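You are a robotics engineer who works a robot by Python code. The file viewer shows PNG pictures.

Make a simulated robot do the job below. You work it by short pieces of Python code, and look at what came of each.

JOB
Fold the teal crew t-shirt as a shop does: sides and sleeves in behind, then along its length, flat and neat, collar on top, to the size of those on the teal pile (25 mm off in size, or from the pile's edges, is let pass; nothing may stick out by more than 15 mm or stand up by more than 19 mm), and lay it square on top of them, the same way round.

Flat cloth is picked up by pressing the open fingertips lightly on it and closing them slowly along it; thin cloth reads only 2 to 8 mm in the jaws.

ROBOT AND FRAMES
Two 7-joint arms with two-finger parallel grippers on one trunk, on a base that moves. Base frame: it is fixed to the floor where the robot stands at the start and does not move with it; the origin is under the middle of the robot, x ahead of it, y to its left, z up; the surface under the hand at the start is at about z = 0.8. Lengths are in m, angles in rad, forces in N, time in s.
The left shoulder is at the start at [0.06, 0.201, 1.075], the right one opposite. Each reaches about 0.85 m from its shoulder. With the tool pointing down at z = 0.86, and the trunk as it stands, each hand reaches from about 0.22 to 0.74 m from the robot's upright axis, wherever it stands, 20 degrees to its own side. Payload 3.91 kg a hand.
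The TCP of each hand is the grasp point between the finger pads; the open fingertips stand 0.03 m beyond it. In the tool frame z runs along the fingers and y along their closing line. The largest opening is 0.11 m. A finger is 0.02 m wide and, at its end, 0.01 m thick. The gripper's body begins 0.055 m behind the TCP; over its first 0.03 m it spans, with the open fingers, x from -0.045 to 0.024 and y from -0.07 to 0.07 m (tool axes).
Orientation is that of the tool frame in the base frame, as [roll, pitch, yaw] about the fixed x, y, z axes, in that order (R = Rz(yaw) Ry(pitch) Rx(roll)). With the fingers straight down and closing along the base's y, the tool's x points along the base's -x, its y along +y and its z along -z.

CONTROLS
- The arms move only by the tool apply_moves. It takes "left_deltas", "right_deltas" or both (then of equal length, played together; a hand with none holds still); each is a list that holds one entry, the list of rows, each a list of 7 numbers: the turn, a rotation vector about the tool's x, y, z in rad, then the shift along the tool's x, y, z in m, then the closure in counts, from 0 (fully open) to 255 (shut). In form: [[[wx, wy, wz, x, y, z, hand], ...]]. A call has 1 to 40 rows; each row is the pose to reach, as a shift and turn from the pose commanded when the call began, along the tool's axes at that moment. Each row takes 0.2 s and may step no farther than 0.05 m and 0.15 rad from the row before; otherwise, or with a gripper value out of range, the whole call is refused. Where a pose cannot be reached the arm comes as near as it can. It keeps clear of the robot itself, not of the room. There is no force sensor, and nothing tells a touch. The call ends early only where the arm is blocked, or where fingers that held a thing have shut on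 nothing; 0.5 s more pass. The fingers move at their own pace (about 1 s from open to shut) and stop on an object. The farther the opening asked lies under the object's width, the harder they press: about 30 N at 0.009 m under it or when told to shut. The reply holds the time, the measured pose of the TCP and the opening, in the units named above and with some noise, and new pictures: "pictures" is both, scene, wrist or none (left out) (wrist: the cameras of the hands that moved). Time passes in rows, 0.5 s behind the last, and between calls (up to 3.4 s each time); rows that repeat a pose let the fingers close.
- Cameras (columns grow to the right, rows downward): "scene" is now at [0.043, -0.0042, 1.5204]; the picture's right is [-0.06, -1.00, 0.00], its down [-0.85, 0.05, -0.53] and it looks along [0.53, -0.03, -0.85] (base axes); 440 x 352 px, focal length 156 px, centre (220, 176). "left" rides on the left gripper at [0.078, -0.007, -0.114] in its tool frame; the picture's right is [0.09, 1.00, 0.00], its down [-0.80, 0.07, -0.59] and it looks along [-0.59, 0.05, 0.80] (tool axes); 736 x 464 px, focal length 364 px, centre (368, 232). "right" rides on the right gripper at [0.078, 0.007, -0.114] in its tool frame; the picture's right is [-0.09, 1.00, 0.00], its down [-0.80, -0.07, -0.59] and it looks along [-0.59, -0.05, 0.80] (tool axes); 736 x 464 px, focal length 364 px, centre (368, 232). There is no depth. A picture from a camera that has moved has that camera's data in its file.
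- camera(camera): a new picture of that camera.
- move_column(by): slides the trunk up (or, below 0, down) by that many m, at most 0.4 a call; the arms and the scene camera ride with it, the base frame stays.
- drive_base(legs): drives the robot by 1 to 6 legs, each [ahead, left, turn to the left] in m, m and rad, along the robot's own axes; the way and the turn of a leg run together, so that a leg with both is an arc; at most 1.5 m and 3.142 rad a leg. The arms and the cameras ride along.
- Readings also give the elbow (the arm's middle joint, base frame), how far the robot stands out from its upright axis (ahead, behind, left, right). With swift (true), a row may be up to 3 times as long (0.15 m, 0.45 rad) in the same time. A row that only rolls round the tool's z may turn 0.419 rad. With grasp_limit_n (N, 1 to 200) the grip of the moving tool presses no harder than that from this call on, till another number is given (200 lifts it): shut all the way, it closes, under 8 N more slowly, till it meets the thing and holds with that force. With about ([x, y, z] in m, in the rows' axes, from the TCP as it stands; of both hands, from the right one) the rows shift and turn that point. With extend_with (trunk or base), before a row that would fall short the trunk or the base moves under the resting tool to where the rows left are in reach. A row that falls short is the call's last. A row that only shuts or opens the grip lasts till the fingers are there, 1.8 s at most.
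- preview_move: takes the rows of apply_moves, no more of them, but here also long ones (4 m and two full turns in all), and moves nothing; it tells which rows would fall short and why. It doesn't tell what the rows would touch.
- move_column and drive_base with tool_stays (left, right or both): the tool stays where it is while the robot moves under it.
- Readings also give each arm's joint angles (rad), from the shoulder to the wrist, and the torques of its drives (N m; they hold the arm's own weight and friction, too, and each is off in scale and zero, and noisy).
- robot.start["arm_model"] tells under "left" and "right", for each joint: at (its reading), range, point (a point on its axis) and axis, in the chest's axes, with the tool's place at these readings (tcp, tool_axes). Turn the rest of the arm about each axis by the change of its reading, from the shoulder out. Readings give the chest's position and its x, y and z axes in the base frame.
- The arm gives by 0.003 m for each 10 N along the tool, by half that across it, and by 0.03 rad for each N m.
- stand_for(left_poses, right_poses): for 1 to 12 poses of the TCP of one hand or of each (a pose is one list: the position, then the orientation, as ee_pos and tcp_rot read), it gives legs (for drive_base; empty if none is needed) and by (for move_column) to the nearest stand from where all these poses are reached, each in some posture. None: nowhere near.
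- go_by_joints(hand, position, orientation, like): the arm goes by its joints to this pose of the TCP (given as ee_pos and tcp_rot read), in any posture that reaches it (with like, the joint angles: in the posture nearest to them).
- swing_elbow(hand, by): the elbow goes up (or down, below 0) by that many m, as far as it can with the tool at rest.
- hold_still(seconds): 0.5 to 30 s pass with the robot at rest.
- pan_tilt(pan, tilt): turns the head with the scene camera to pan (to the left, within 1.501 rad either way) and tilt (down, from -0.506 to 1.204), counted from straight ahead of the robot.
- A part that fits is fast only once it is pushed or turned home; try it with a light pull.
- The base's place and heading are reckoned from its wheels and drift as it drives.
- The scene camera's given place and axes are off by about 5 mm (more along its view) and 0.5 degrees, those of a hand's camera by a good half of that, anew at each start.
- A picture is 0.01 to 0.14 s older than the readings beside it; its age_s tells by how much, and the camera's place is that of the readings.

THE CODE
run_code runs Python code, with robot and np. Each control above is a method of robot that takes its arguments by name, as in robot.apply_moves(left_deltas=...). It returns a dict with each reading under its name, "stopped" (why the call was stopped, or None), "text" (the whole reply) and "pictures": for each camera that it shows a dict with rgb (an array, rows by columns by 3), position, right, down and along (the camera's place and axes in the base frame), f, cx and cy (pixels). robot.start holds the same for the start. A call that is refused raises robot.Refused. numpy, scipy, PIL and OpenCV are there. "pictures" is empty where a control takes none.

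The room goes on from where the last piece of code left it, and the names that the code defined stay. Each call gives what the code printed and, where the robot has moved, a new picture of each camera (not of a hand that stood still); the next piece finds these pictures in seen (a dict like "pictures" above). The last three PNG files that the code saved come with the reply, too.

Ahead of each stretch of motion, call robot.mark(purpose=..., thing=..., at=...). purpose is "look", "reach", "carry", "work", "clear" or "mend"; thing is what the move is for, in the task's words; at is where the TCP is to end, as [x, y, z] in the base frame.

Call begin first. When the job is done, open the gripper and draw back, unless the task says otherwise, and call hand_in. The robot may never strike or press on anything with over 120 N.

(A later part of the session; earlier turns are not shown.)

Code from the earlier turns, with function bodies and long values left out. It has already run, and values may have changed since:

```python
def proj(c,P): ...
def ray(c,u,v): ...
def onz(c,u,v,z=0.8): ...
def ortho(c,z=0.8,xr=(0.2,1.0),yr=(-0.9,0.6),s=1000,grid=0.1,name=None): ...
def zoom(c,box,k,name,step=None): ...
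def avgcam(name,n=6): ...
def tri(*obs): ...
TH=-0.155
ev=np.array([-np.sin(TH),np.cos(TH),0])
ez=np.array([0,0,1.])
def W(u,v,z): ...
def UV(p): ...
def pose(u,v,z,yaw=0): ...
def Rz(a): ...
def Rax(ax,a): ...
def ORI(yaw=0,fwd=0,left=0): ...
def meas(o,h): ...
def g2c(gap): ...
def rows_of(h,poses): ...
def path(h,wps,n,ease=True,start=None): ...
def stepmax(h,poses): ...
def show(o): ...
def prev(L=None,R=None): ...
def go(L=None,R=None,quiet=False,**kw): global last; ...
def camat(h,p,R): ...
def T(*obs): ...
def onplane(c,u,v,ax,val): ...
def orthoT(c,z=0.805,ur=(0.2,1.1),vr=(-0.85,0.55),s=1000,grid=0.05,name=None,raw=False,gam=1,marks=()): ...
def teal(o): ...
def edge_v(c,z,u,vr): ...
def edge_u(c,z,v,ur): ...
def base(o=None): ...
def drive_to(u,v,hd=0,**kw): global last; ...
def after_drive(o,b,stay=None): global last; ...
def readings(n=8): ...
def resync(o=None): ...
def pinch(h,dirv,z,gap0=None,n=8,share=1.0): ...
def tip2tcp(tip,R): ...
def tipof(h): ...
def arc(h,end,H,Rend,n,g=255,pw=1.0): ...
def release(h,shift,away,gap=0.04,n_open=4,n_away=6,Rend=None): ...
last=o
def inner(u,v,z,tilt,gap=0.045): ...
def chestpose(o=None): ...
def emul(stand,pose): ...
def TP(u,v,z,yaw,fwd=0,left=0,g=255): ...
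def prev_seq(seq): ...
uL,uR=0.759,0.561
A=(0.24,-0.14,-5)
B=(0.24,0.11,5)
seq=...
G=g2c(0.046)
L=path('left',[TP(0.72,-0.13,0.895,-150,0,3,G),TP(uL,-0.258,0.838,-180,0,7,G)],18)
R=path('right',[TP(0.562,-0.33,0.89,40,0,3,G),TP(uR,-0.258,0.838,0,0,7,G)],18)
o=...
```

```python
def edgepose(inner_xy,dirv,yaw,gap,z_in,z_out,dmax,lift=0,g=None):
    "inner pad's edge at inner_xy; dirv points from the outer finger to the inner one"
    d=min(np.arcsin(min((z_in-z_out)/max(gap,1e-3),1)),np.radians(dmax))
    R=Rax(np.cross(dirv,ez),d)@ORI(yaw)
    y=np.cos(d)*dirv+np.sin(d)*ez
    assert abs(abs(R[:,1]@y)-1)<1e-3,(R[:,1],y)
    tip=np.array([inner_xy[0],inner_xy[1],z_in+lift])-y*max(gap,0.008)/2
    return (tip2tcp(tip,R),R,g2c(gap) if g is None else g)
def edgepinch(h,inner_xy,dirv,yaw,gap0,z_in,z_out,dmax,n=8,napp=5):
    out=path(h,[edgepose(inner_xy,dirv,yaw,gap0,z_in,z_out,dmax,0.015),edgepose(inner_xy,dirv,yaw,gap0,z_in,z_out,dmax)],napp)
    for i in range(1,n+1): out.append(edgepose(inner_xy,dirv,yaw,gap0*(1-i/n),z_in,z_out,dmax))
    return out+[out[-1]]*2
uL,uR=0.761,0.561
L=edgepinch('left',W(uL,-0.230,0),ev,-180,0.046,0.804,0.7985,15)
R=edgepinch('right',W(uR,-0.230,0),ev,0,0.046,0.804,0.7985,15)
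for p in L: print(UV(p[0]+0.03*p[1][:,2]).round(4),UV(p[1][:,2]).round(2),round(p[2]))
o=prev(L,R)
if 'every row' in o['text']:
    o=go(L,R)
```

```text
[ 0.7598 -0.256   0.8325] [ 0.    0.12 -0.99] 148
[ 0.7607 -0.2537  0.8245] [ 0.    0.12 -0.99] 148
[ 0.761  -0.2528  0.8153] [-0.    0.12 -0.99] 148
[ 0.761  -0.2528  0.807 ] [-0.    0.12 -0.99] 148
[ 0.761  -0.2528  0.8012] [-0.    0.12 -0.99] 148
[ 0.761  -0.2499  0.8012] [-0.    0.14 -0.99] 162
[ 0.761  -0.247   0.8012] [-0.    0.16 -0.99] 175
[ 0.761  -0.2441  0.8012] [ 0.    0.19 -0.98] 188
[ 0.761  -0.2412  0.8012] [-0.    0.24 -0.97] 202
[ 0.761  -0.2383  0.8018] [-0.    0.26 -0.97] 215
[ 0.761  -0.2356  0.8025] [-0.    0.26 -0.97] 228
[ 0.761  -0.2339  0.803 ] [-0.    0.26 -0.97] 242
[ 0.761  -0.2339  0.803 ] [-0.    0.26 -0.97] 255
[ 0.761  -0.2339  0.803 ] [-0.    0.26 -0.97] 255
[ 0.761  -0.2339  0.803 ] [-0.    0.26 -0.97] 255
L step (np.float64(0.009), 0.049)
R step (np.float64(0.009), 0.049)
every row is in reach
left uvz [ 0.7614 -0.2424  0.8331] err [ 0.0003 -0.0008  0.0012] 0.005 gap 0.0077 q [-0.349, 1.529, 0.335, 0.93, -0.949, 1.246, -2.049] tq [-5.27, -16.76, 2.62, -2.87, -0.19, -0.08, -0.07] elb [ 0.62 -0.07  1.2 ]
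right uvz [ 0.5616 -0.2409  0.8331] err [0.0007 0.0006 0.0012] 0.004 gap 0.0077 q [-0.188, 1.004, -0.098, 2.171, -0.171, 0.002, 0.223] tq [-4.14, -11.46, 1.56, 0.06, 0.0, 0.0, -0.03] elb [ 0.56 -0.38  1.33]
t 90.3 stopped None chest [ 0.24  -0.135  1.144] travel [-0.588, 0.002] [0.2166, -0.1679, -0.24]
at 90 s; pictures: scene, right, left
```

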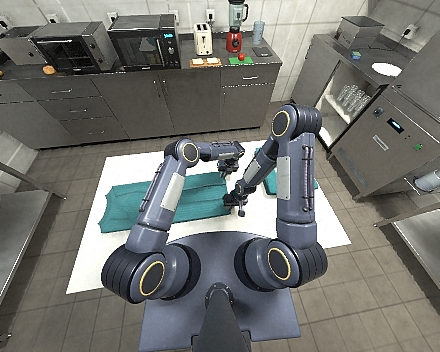

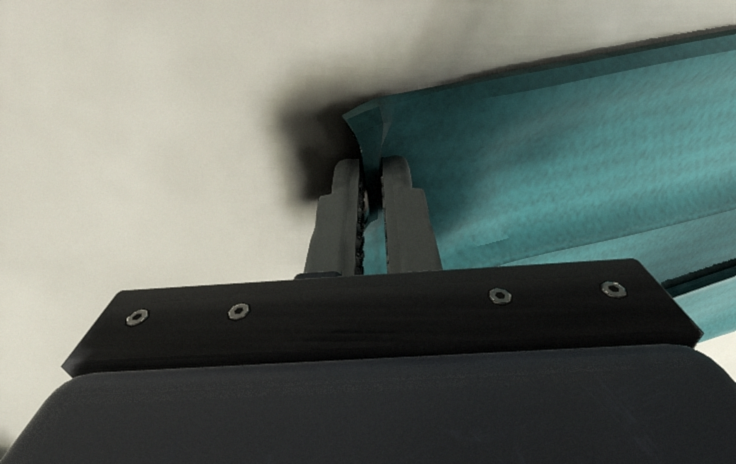

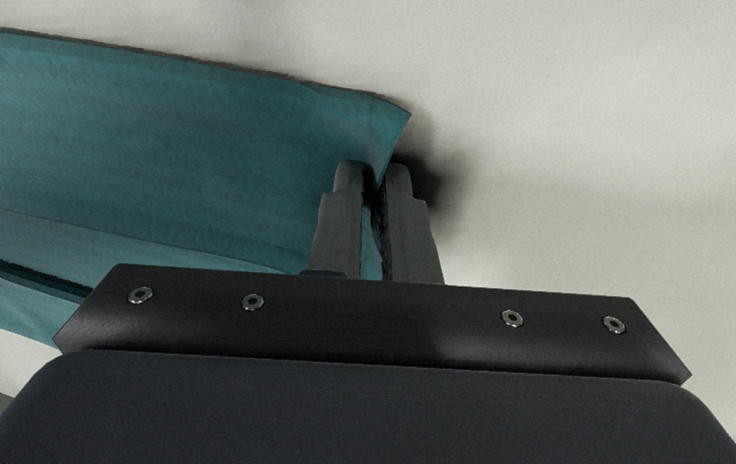

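```python
B=(0.24,0.12,-5)
def pair(v,z,left,g=255): return TP(uL,v,z,-180,0,left,g),TP(uR,v,z,0,0,left,g)
wp=[pair(-0.205,0.875,14),pair(-0.145,0.962,10),pair(-0.065,1.02,2)]
seq=[(A,*w) for w in wp]+[(B,*pair(0.195,1.02,2)),(B,*pair(0.28,0.96,-10)),(B,*pair(0.365,0.83,-24)),(B,*pair(0.44,0.82,-5)),(B,*pair(0.39,0.80,-12)),(B,*pair(0.365,0.81,-22)),(B,*pair(0.25,0.92,10)),(B,*pair(0.1,0.92,30))]
prev_seq(seq)
L=path('left',[w[0] for w in wp],13);R=path('right',[w[1] for w in wp],13)
o=prev(L,R)
if 'every row' in o['text']:
    robot.mark(purpose='work',thing='fold the t-shirt along its length, hem to collar',at=[float(x) for x in W(uL,0.365,0.86)])
    o=go(L,R)
    S=avgcam('scene',3); orthoT(S,0.80,(0.45,1.05),(-0.35,0.55),1500,name='c.png')
```

```text
every row is in reach
L step (np.float64(0.028), 0.035)
R step (np.float64(0.028), 0.035)
every row is in reach
left uvz [ 0.761  -0.0663  1.0504] err [-0.0001 -0.0003  0.0004] 0.002 gap 0.004 q [0.059, 0.77, 0.529, 1.494, -0.77, 1.234, -2.325] tq [-5.9, -14.57, 4.87, -4.87, -0.12, -0.18, -0.01] elb [0.56 0.14 1.37]
right uvz [ 0.561  -0.0658  1.0494] err [ 0.      0.0003 -0.0006] 0.001 gap 0.0062 q [-1.052, 0.712, -0.223, 1.817, -0.073, 0.869, 0.829] tq [-2.63, -12.01, 0.64, -4.36, 0.02, 0.01, -0.05] elb [ 0.4  -0.26  1.45]
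t 94.1 stopped None chest [ 0.24  -0.133  1.143] travel [-0.588, 0.002] [0.2166, -0.1679, -0.24]
at 94 s; pictures: scene, right, left, c.png
```

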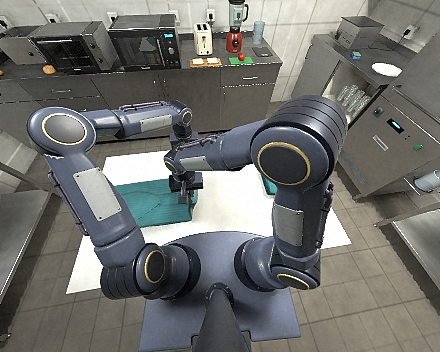

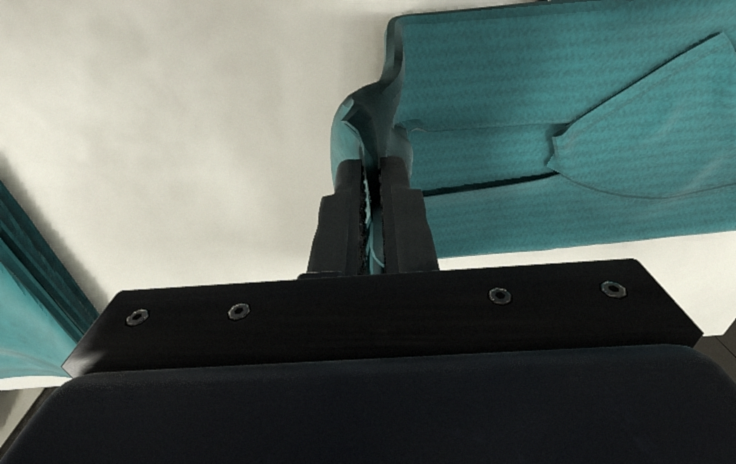

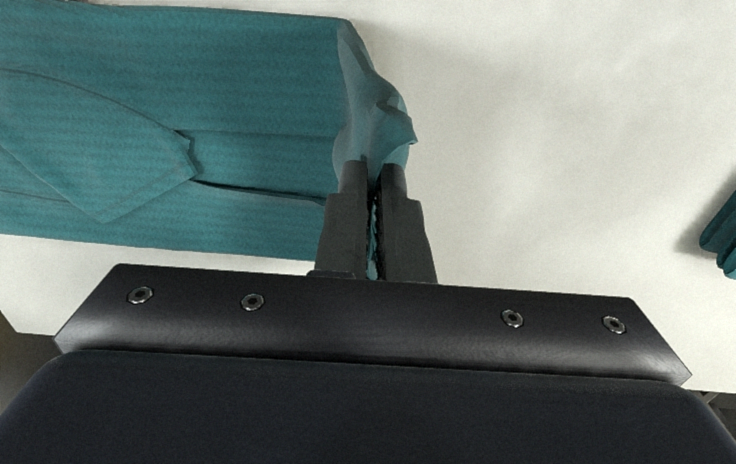

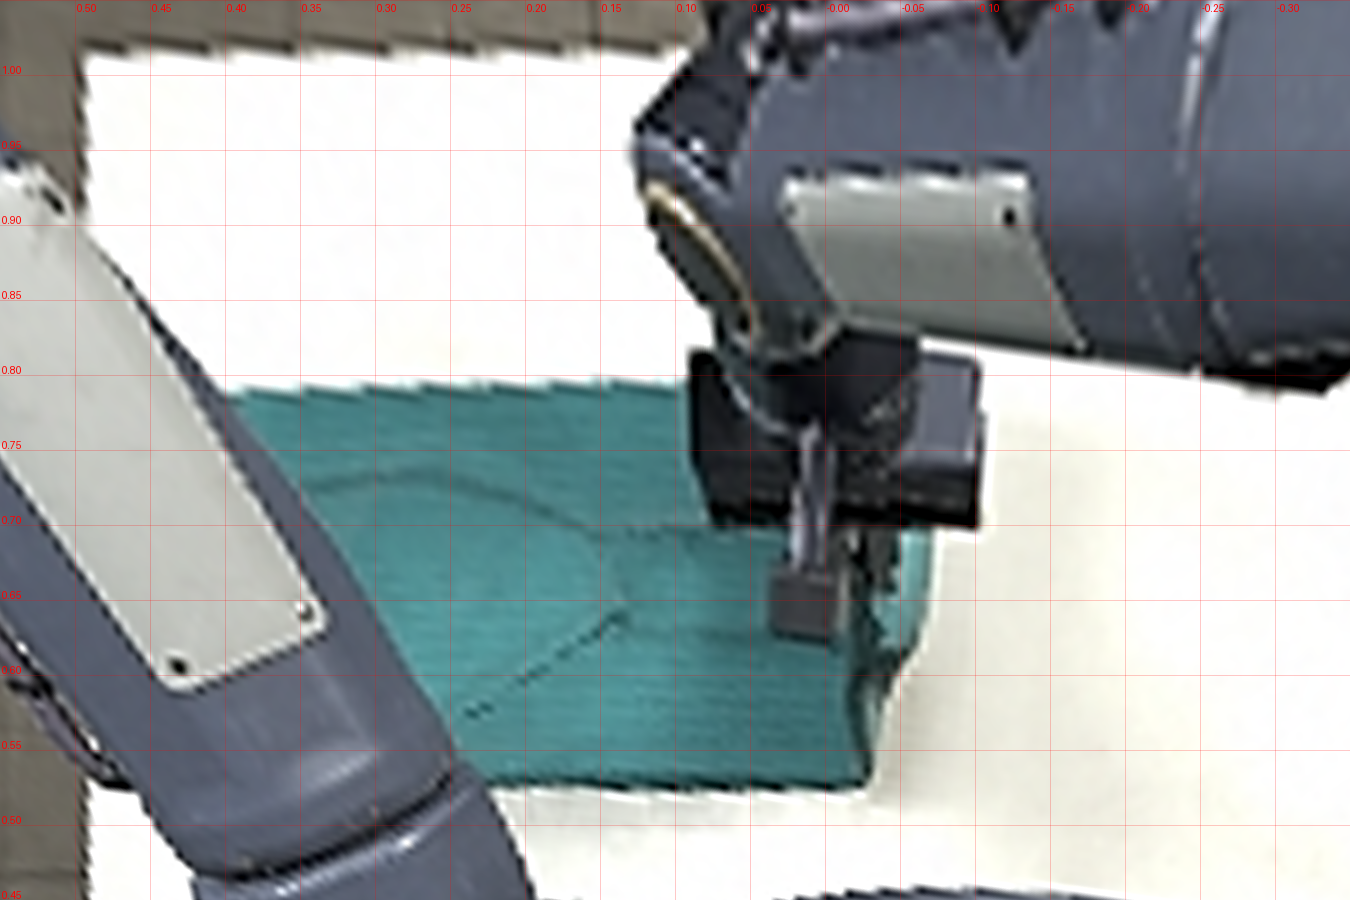

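```python
Ld=avgcam('left',4);Rd=avgcam('right',4)
def gam(c,g=0.65):
    d=dict(c); d['rgb']=(255*(c['rgb']/255.)**g).astype(np.uint8); return d
zoom(gam(Ld),(280,0,480,290),4,'a.png',100);zoom(gam(Rd),(280,0,480,290),4,'b.png',100)
zoom(gam(S,0.8),(140,140,240,240),10,'c.png',100)
```

```text
at 94 s; pictures: a.png, b.png, c.png
```

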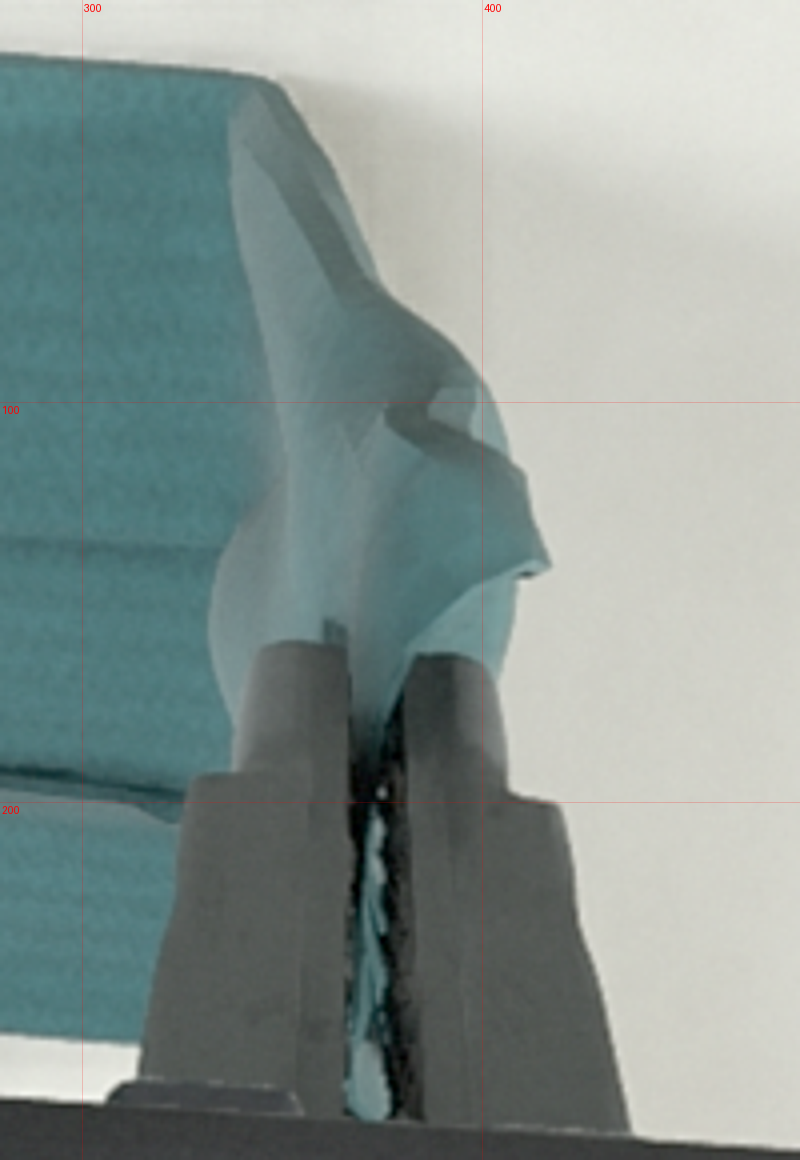

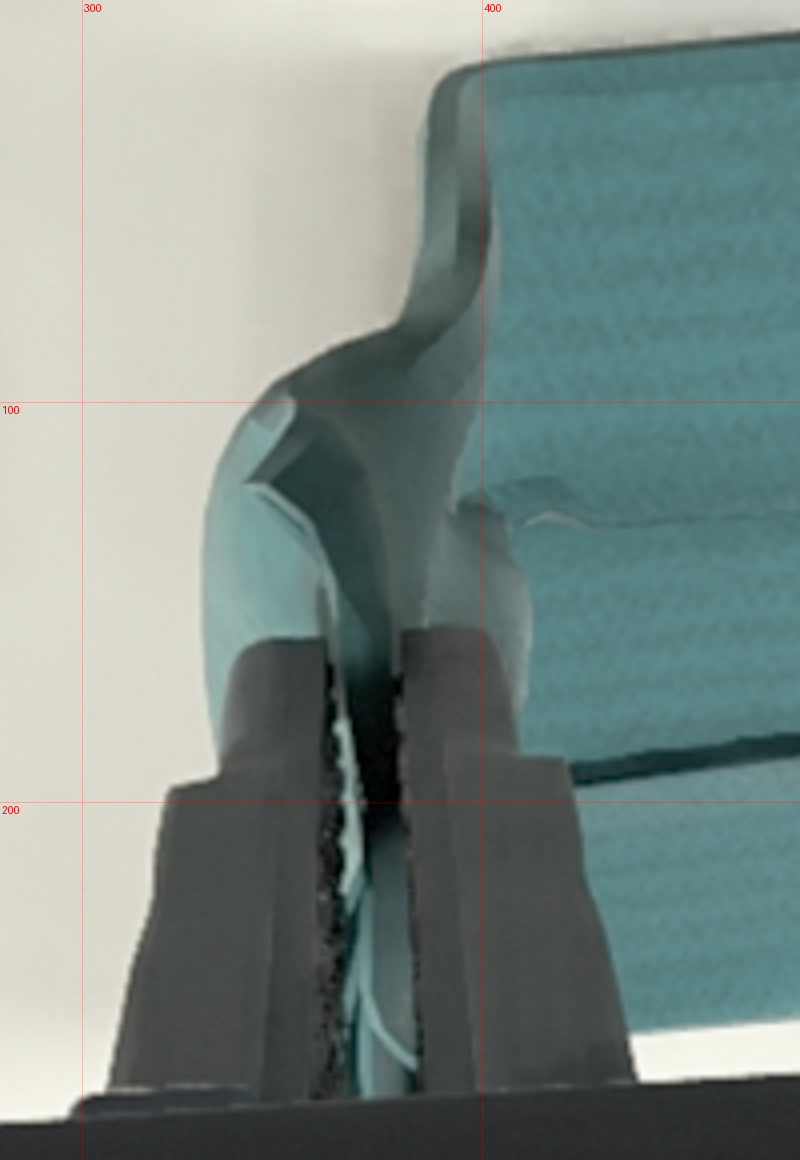

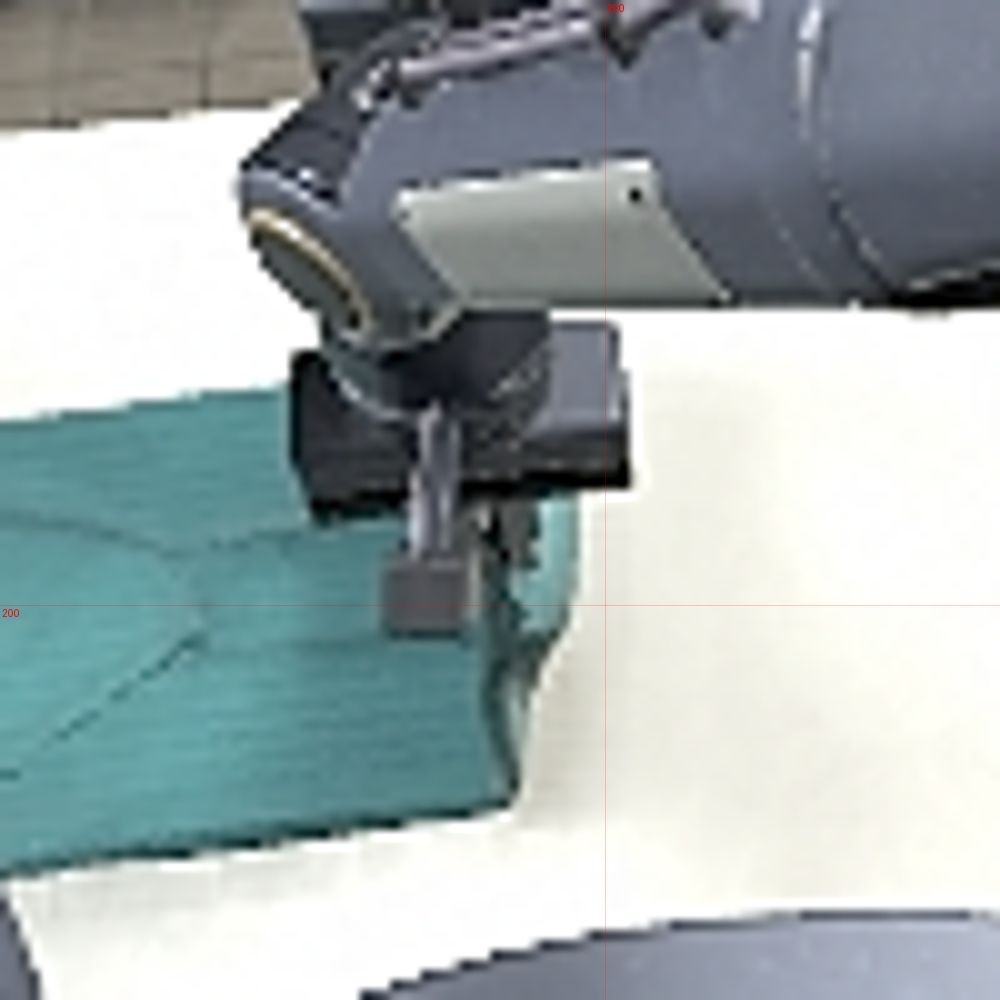

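```python
b=base(); d=Rz(-b[2])@(ev*0.255)
o=robot.drive_base(legs=[[float(d[0]),float(d[1]),0.0]]); after_drive(o,b); resync()
Le=avgcam('left',3);Re=avgcam('right',3);S=avgcam('scene',3)
orthoT(Le,0.805,(0.45,0.9),(-0.05,0.55),2000,grid=0.02,name='a.png');orthoT(Re,0.805,(0.45,0.9),(-0.05,0.55),2000,grid=0.02,name='b.png');orthoT(S,0.80,(0.45,1.05),(-0.35,0.55),1500,name='c.png')
```

```text
left uvz [0.7619 0.188  1.0501] err [0.0007 0.0003 0.0001] 0.002 gap 0.004 q [0.061, 0.77, 0.529, 1.494, -0.77, 1.234, -2.325] tq [-5.65, -15.2, 4.95, -4.53, -0.08, -0.24, -0.06] elb [0.56 0.39 1.37]
right uvz [0.5616 0.1878 1.0492] err [ 0.0005  0.0007 -0.0008] 0.003 gap 0.0062 q [-1.052, 0.712, -0.223, 1.815, -0.073, 0.869, 0.831] tq [-2.89, -12.02, 0.43, -4.75, 0.05, 0.03, 0.0] elb [ 0.4  -0.    1.45]
t 96.5 stopped None chest [0.241 0.119 1.143] travel [-0.588, 0.002] [0.256, 0.0811, -0.237]
at 97 s; pictures: scene, right, left, a.png, b.png, c.png
```

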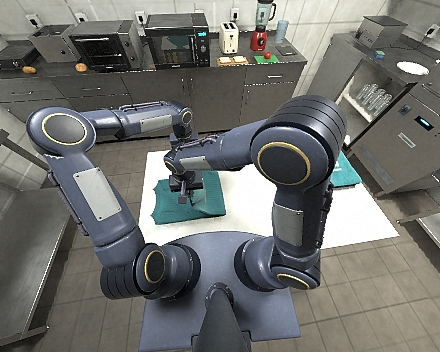

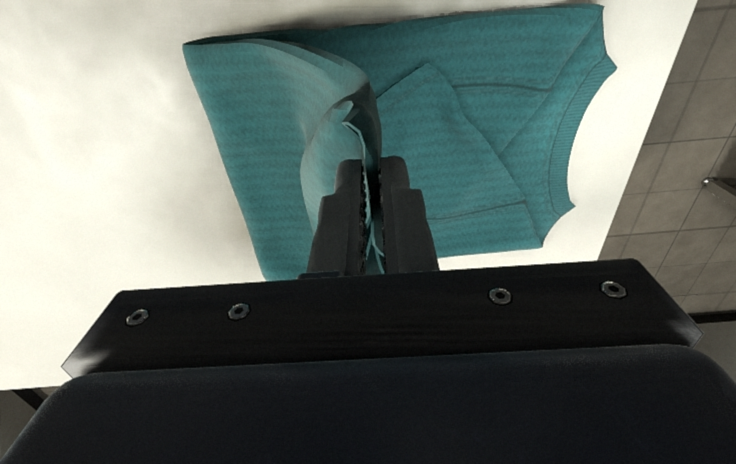

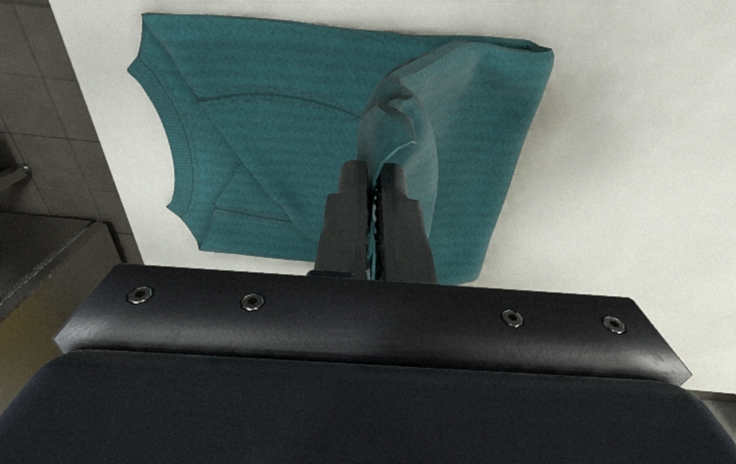

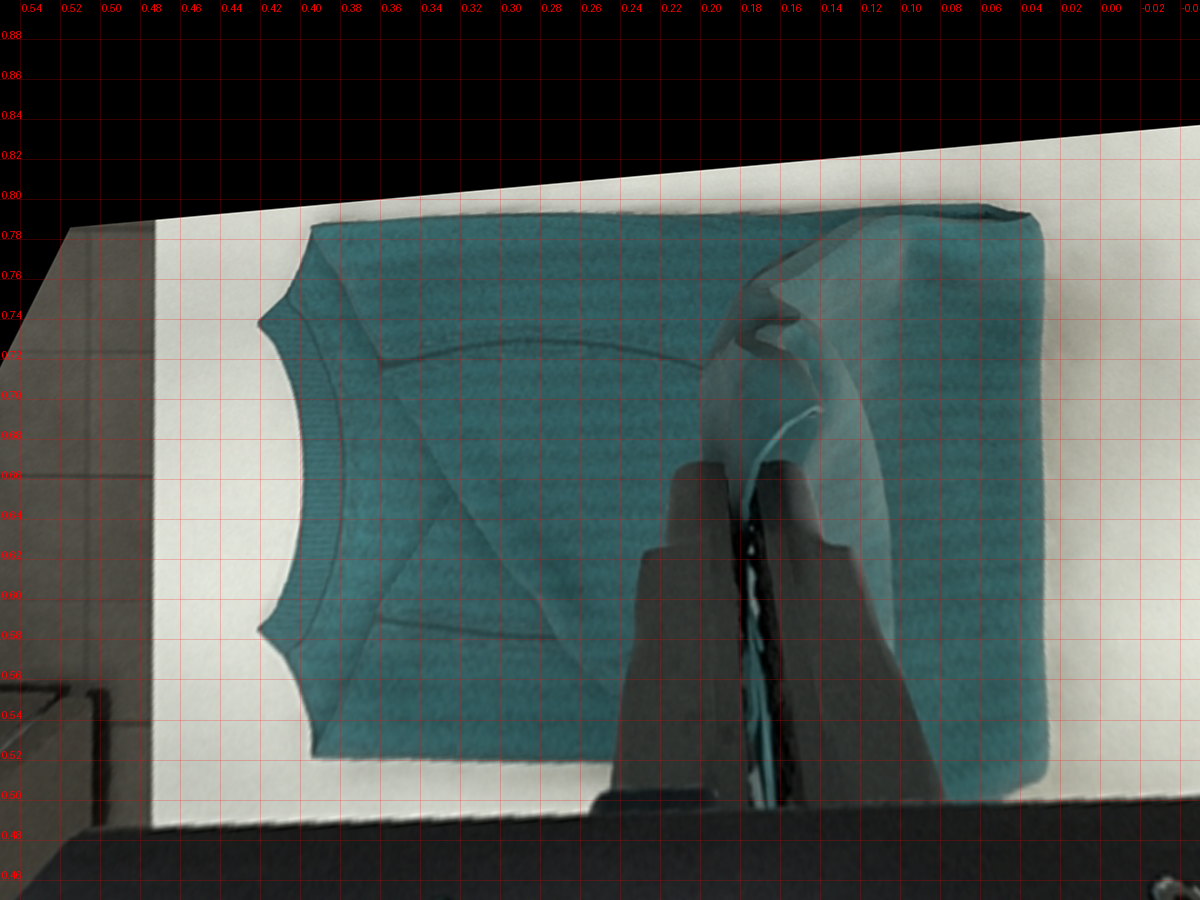

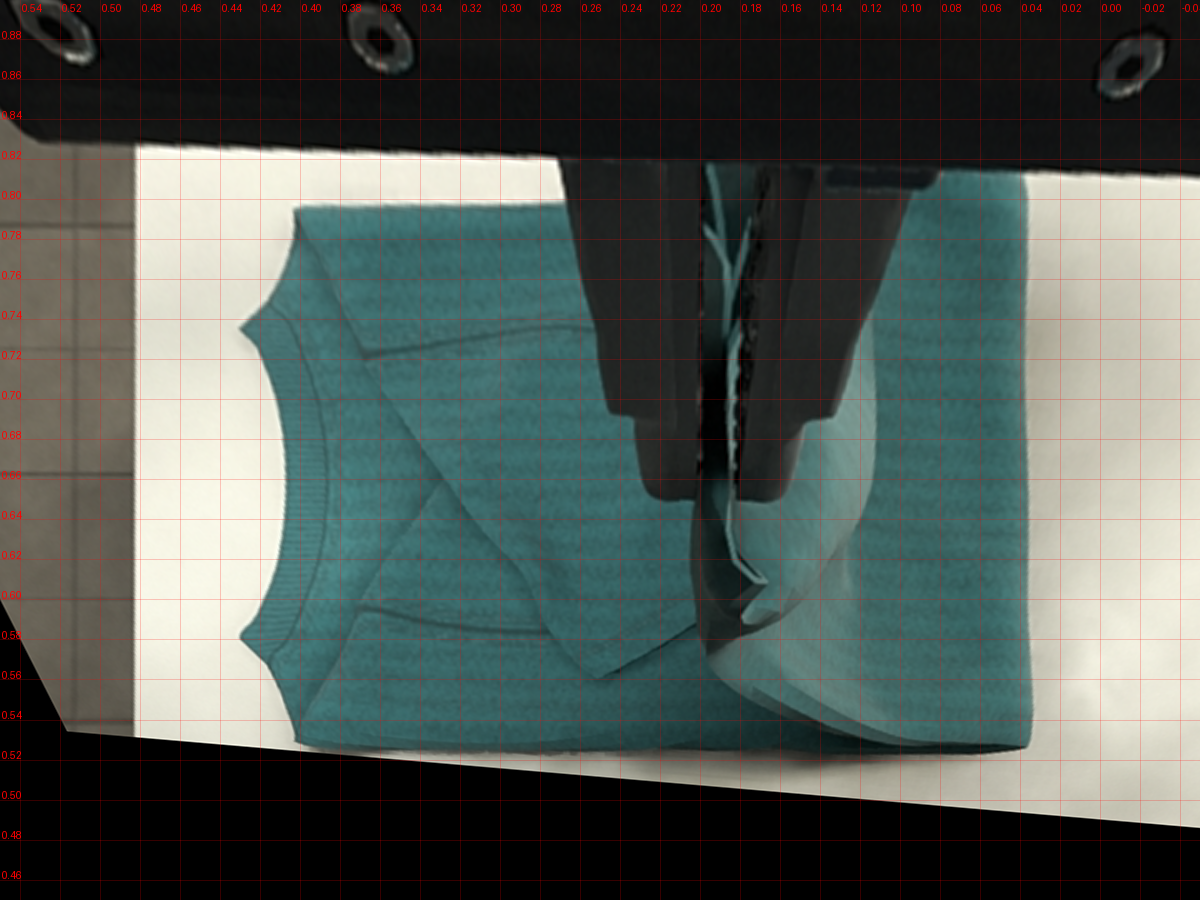

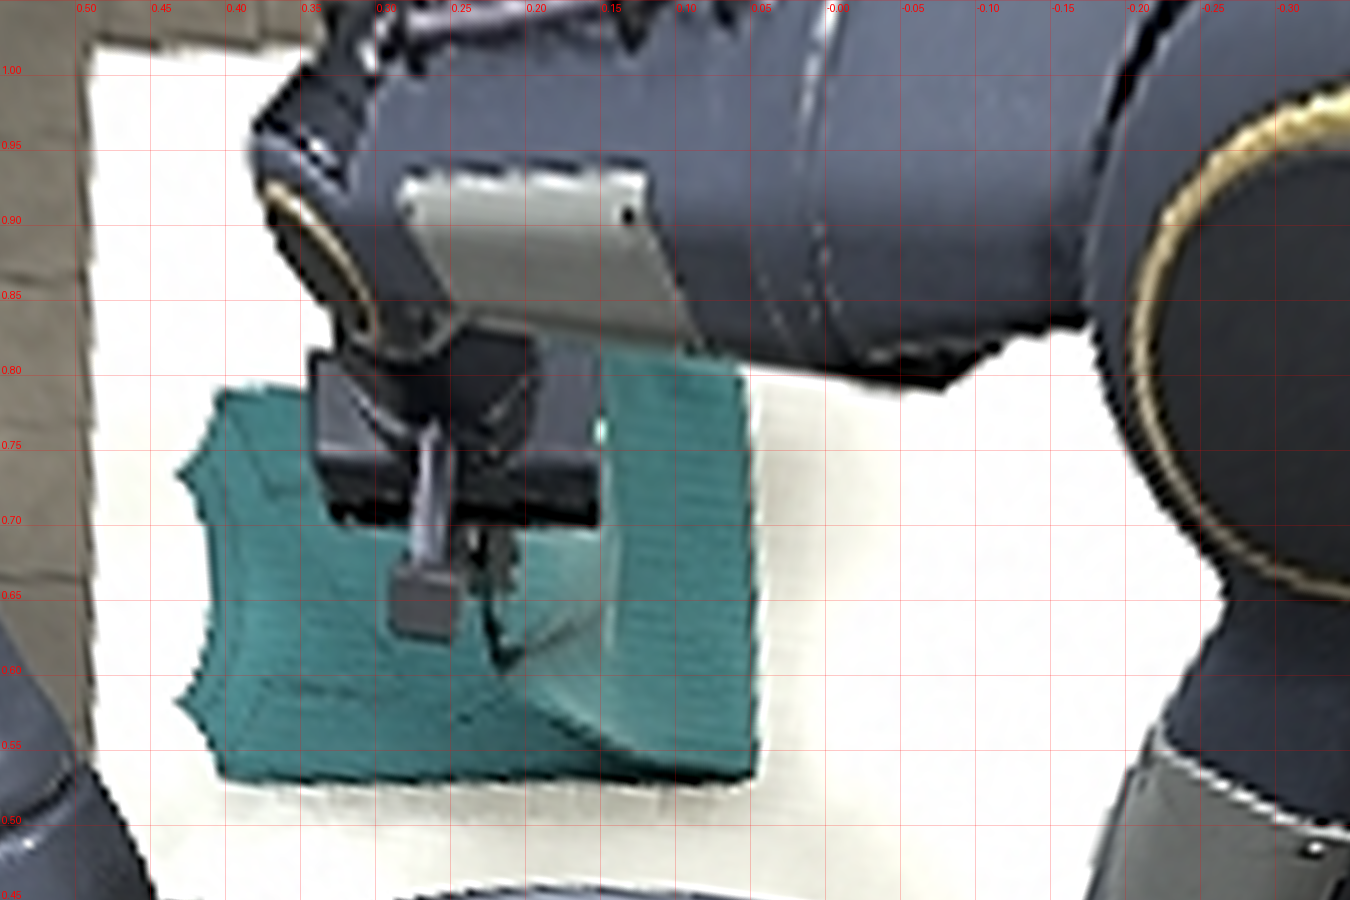

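```python
uL,uR=0.760,0.560
wp=[pair(0.275,0.965,-10),pair(0.335,0.885,-20),pair(0.352,0.832,-24)]
L=path('left',[w[0] for w in wp],14);R=path('right',[w[1] for w in wp],14)
o=prev(L,R)
if 'every row' in o['text']:
    o=go(L,R)
    Le=avgcam('left',3);Re=avgcam('right',3);S=avgcam('scene',3)
    orthoT(gam(Le),0.81,(0.6,0.86),(0.15,0.48),3000,grid=0.02,name='a.png');orthoT(gam(Re),0.81,(0.46,0.72),(0.15,0.48),3000,grid=0.02,name='b.png');orthoT(S,0.81,(0.45,0.9),(-0.05,0.55),2000,name='c.png')
```

```text
L step (np.float64(0.025), 0.044)
R step (np.float64(0.025), 0.045)
every row is in reach
left uvz [0.7596 0.3634 0.8597] err [-0.0005 -0.0007  0.0003] 0.006 gap 0.004 q [0.901, 1.087, 0.78, 1.525, -0.829, 0.871, -2.93] tq [-4.55, -15.98, 6.34, -1.31, 0.2, -0.28, -0.06] elb [0.52 0.57 1.21]
right uvz [0.5603 0.3645 0.8597] err [0.0003 0.0002 0.0003] 0.004 gap 0.0065 q [-1.215, 1.712, -0.227, 0.726, -0.091, 1.405, 1.126] tq [-2.24, -20.83, -0.8, -4.35, -0.16, 0.36, -0.03] elb [0.42 0.21 1.21]
t 100.3 stopped None chest [0.241 0.12  1.144] travel [-0.588, 0.002] [0.256, 0.081, -0.237]
at 102 s; pictures: scene, right, left, a.png, b.png, c.png
```

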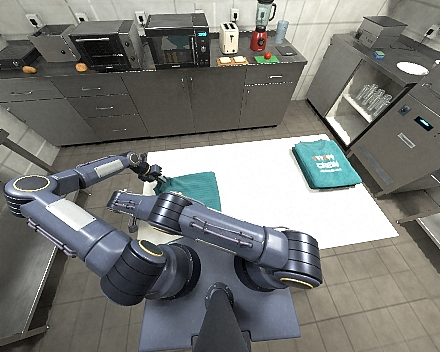

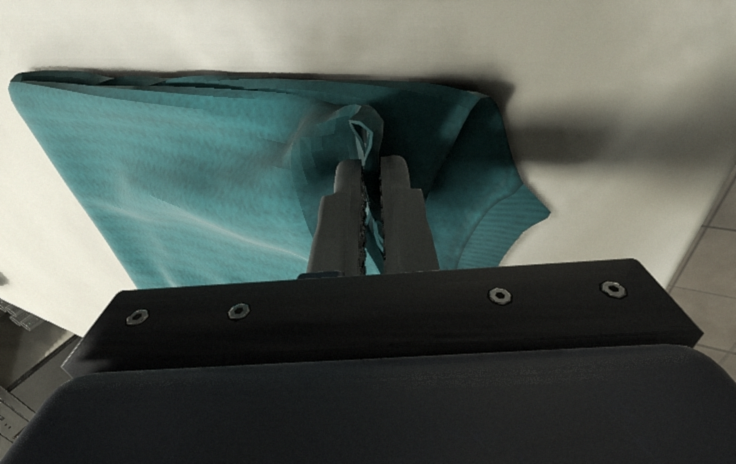

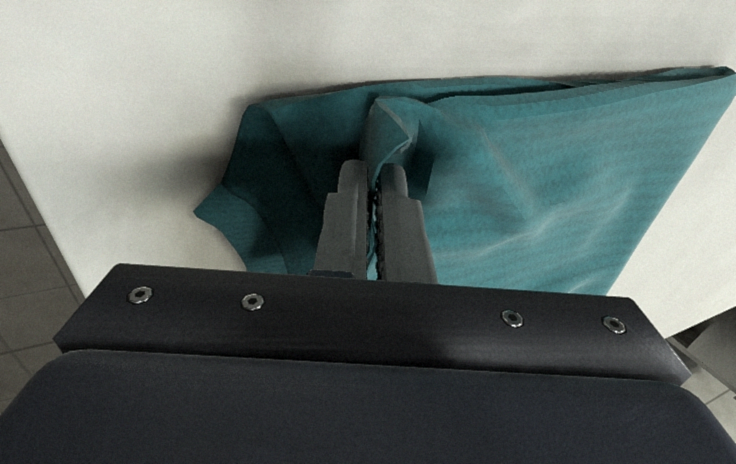

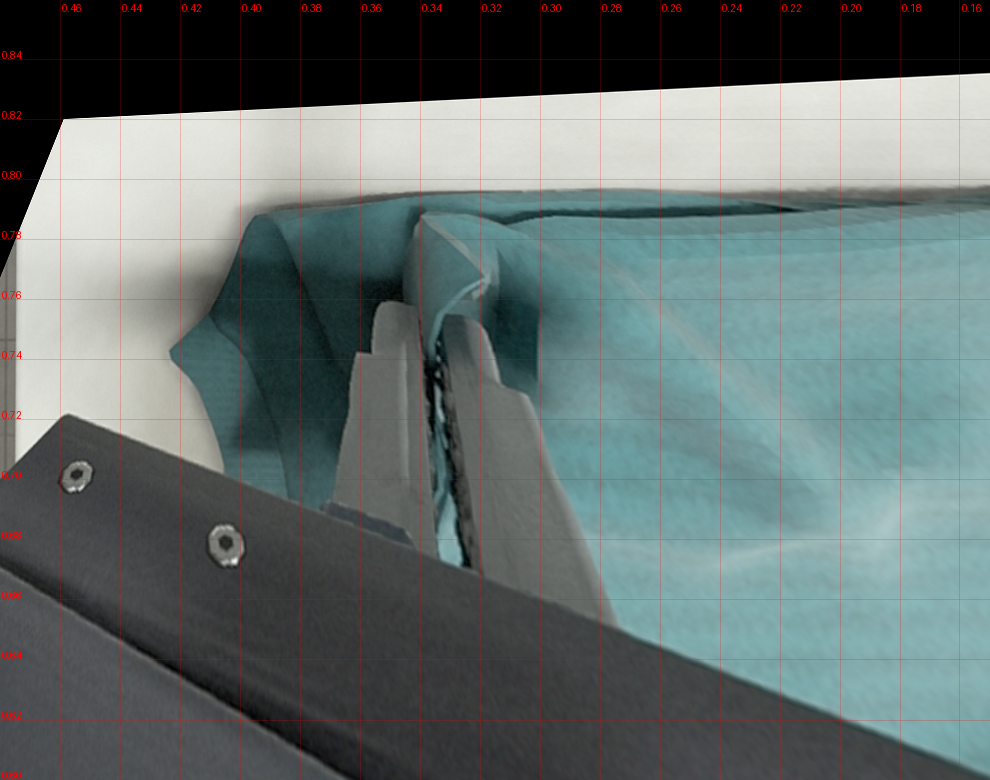

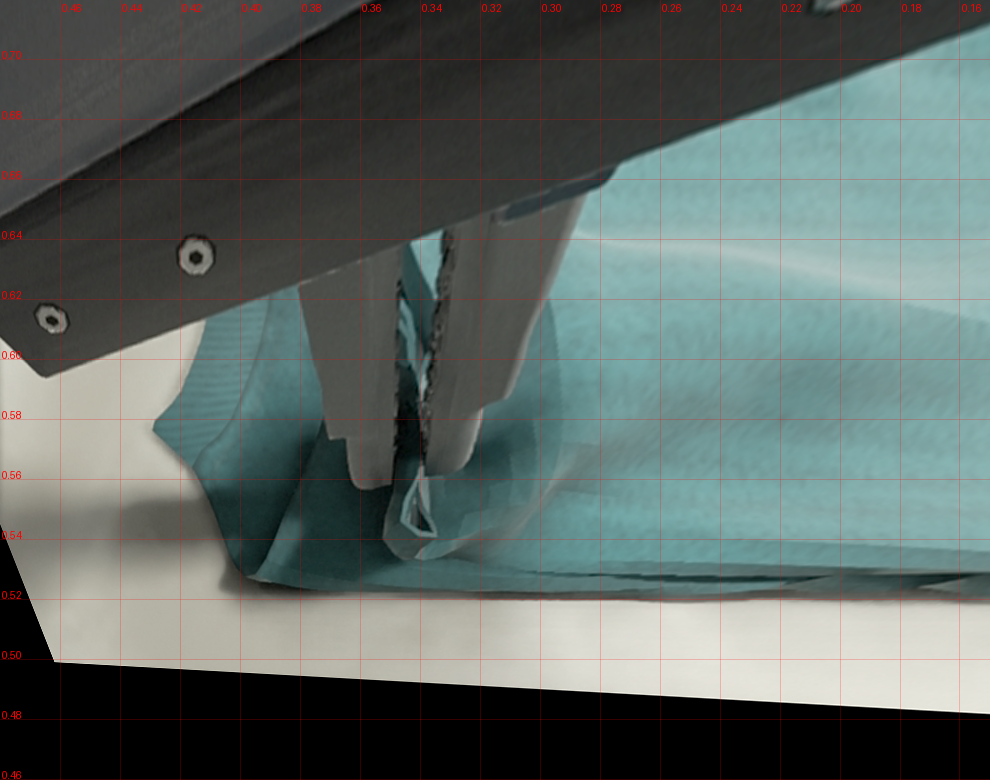

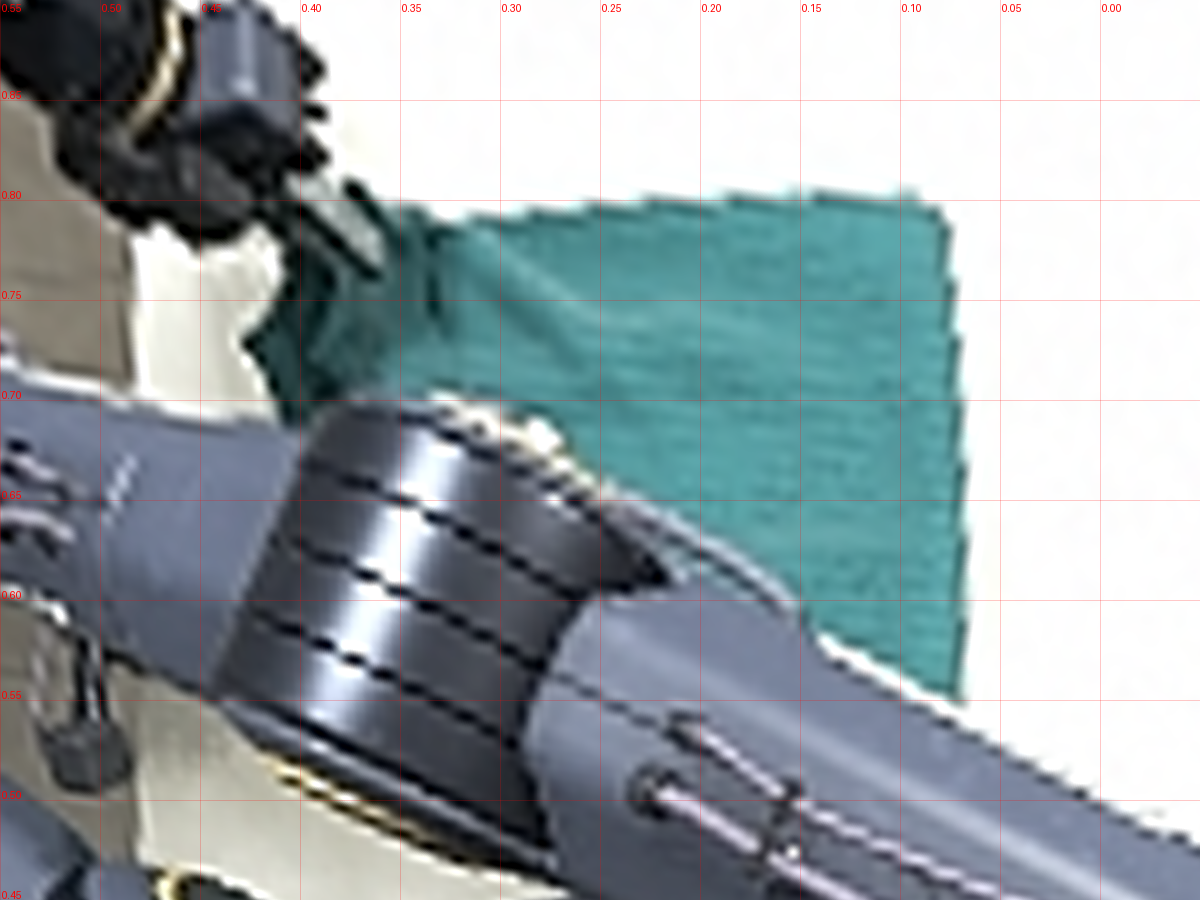

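```python
G=g2c(0.03)
w1=[pair(0.364,0.828,-24)]
L=path('left',[w[0] for w in w1],3);R=path('right',[w[1] for w in w1],3)
for gp in (0.015,0.024,0.03,0.03):
    a,b_=pair(0.364,0.828,-24,g2c(gp)); L.append(a);R.append(b_)
w2=[pair(0.378,0.821,-8,G),pair(0.40,0.8175,0,G),pair(0.422,0.817,0,G),pair(0.425,0.835,0,g2c(0.045)),pair(0.39,0.875,-5,g2c(0.06))]
L+=path('left',[w[0] for w in w2],14,start=L[-1]);R+=path('right',[w[1] for w in w2],14,start=R[-1])
o=prev(L,R)
if 'every row' in o['text']:
    robot.mark(purpose='work',thing='lay the hem flat on the shoulders and let go',at=[float(x) for x in L[-1][0]])
    o=go(L,R)
    Lf=avgcam('left',3);Rf=avgcam('right',3);S=avgcam('scene',3)
    orthoT(gam(Lf),0.812,(0.55,0.86),(0.1,0.48),3000,grid=0.02,name='a.png');orthoT(gam(Rf),0.812,(0.46,0.77),(0.1,0.48),3000,grid=0.02,name='b.png');orthoT(S,0.81,(0.45,0.9),(-0.05,0.55),2000,name='c.png')
```

```text
L step (np.float64(0.02), 0.062)
R step (np.float64(0.02), 0.062)
every row is in reach
left uvz [0.7598 0.3922 0.9045] err [-0.0003 -0.0004 -0.0004] 0.005 gap 0.0601 q [0.703, 0.881, 0.611, 1.595, -0.951, 0.93, -2.705] tq [-5.29, -15.57, 5.69, -2.94, 0.08, -0.18, -0.09] elb [0.53 0.53 1.29]
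right uvz [0.56   0.3925 0.9047] err [ 0.     -0.0002 -0.0002] 0.003 gap 0.0601 q [-1.189, 1.468, -0.152, 1.014, -0.037, 1.056, 1.084] tq [-2.8, -20.31, -0.56, -4.83, -0.1, 0.21, 0.01] elb [0.43 0.18 1.28]
t 111.1 stopped None chest [0.241 0.12  1.144] travel [-0.588, 0.002] [0.256, 0.081, -0.237]
at 111 s; pictures: scene, right, left, a.png, b.png, c.png
```

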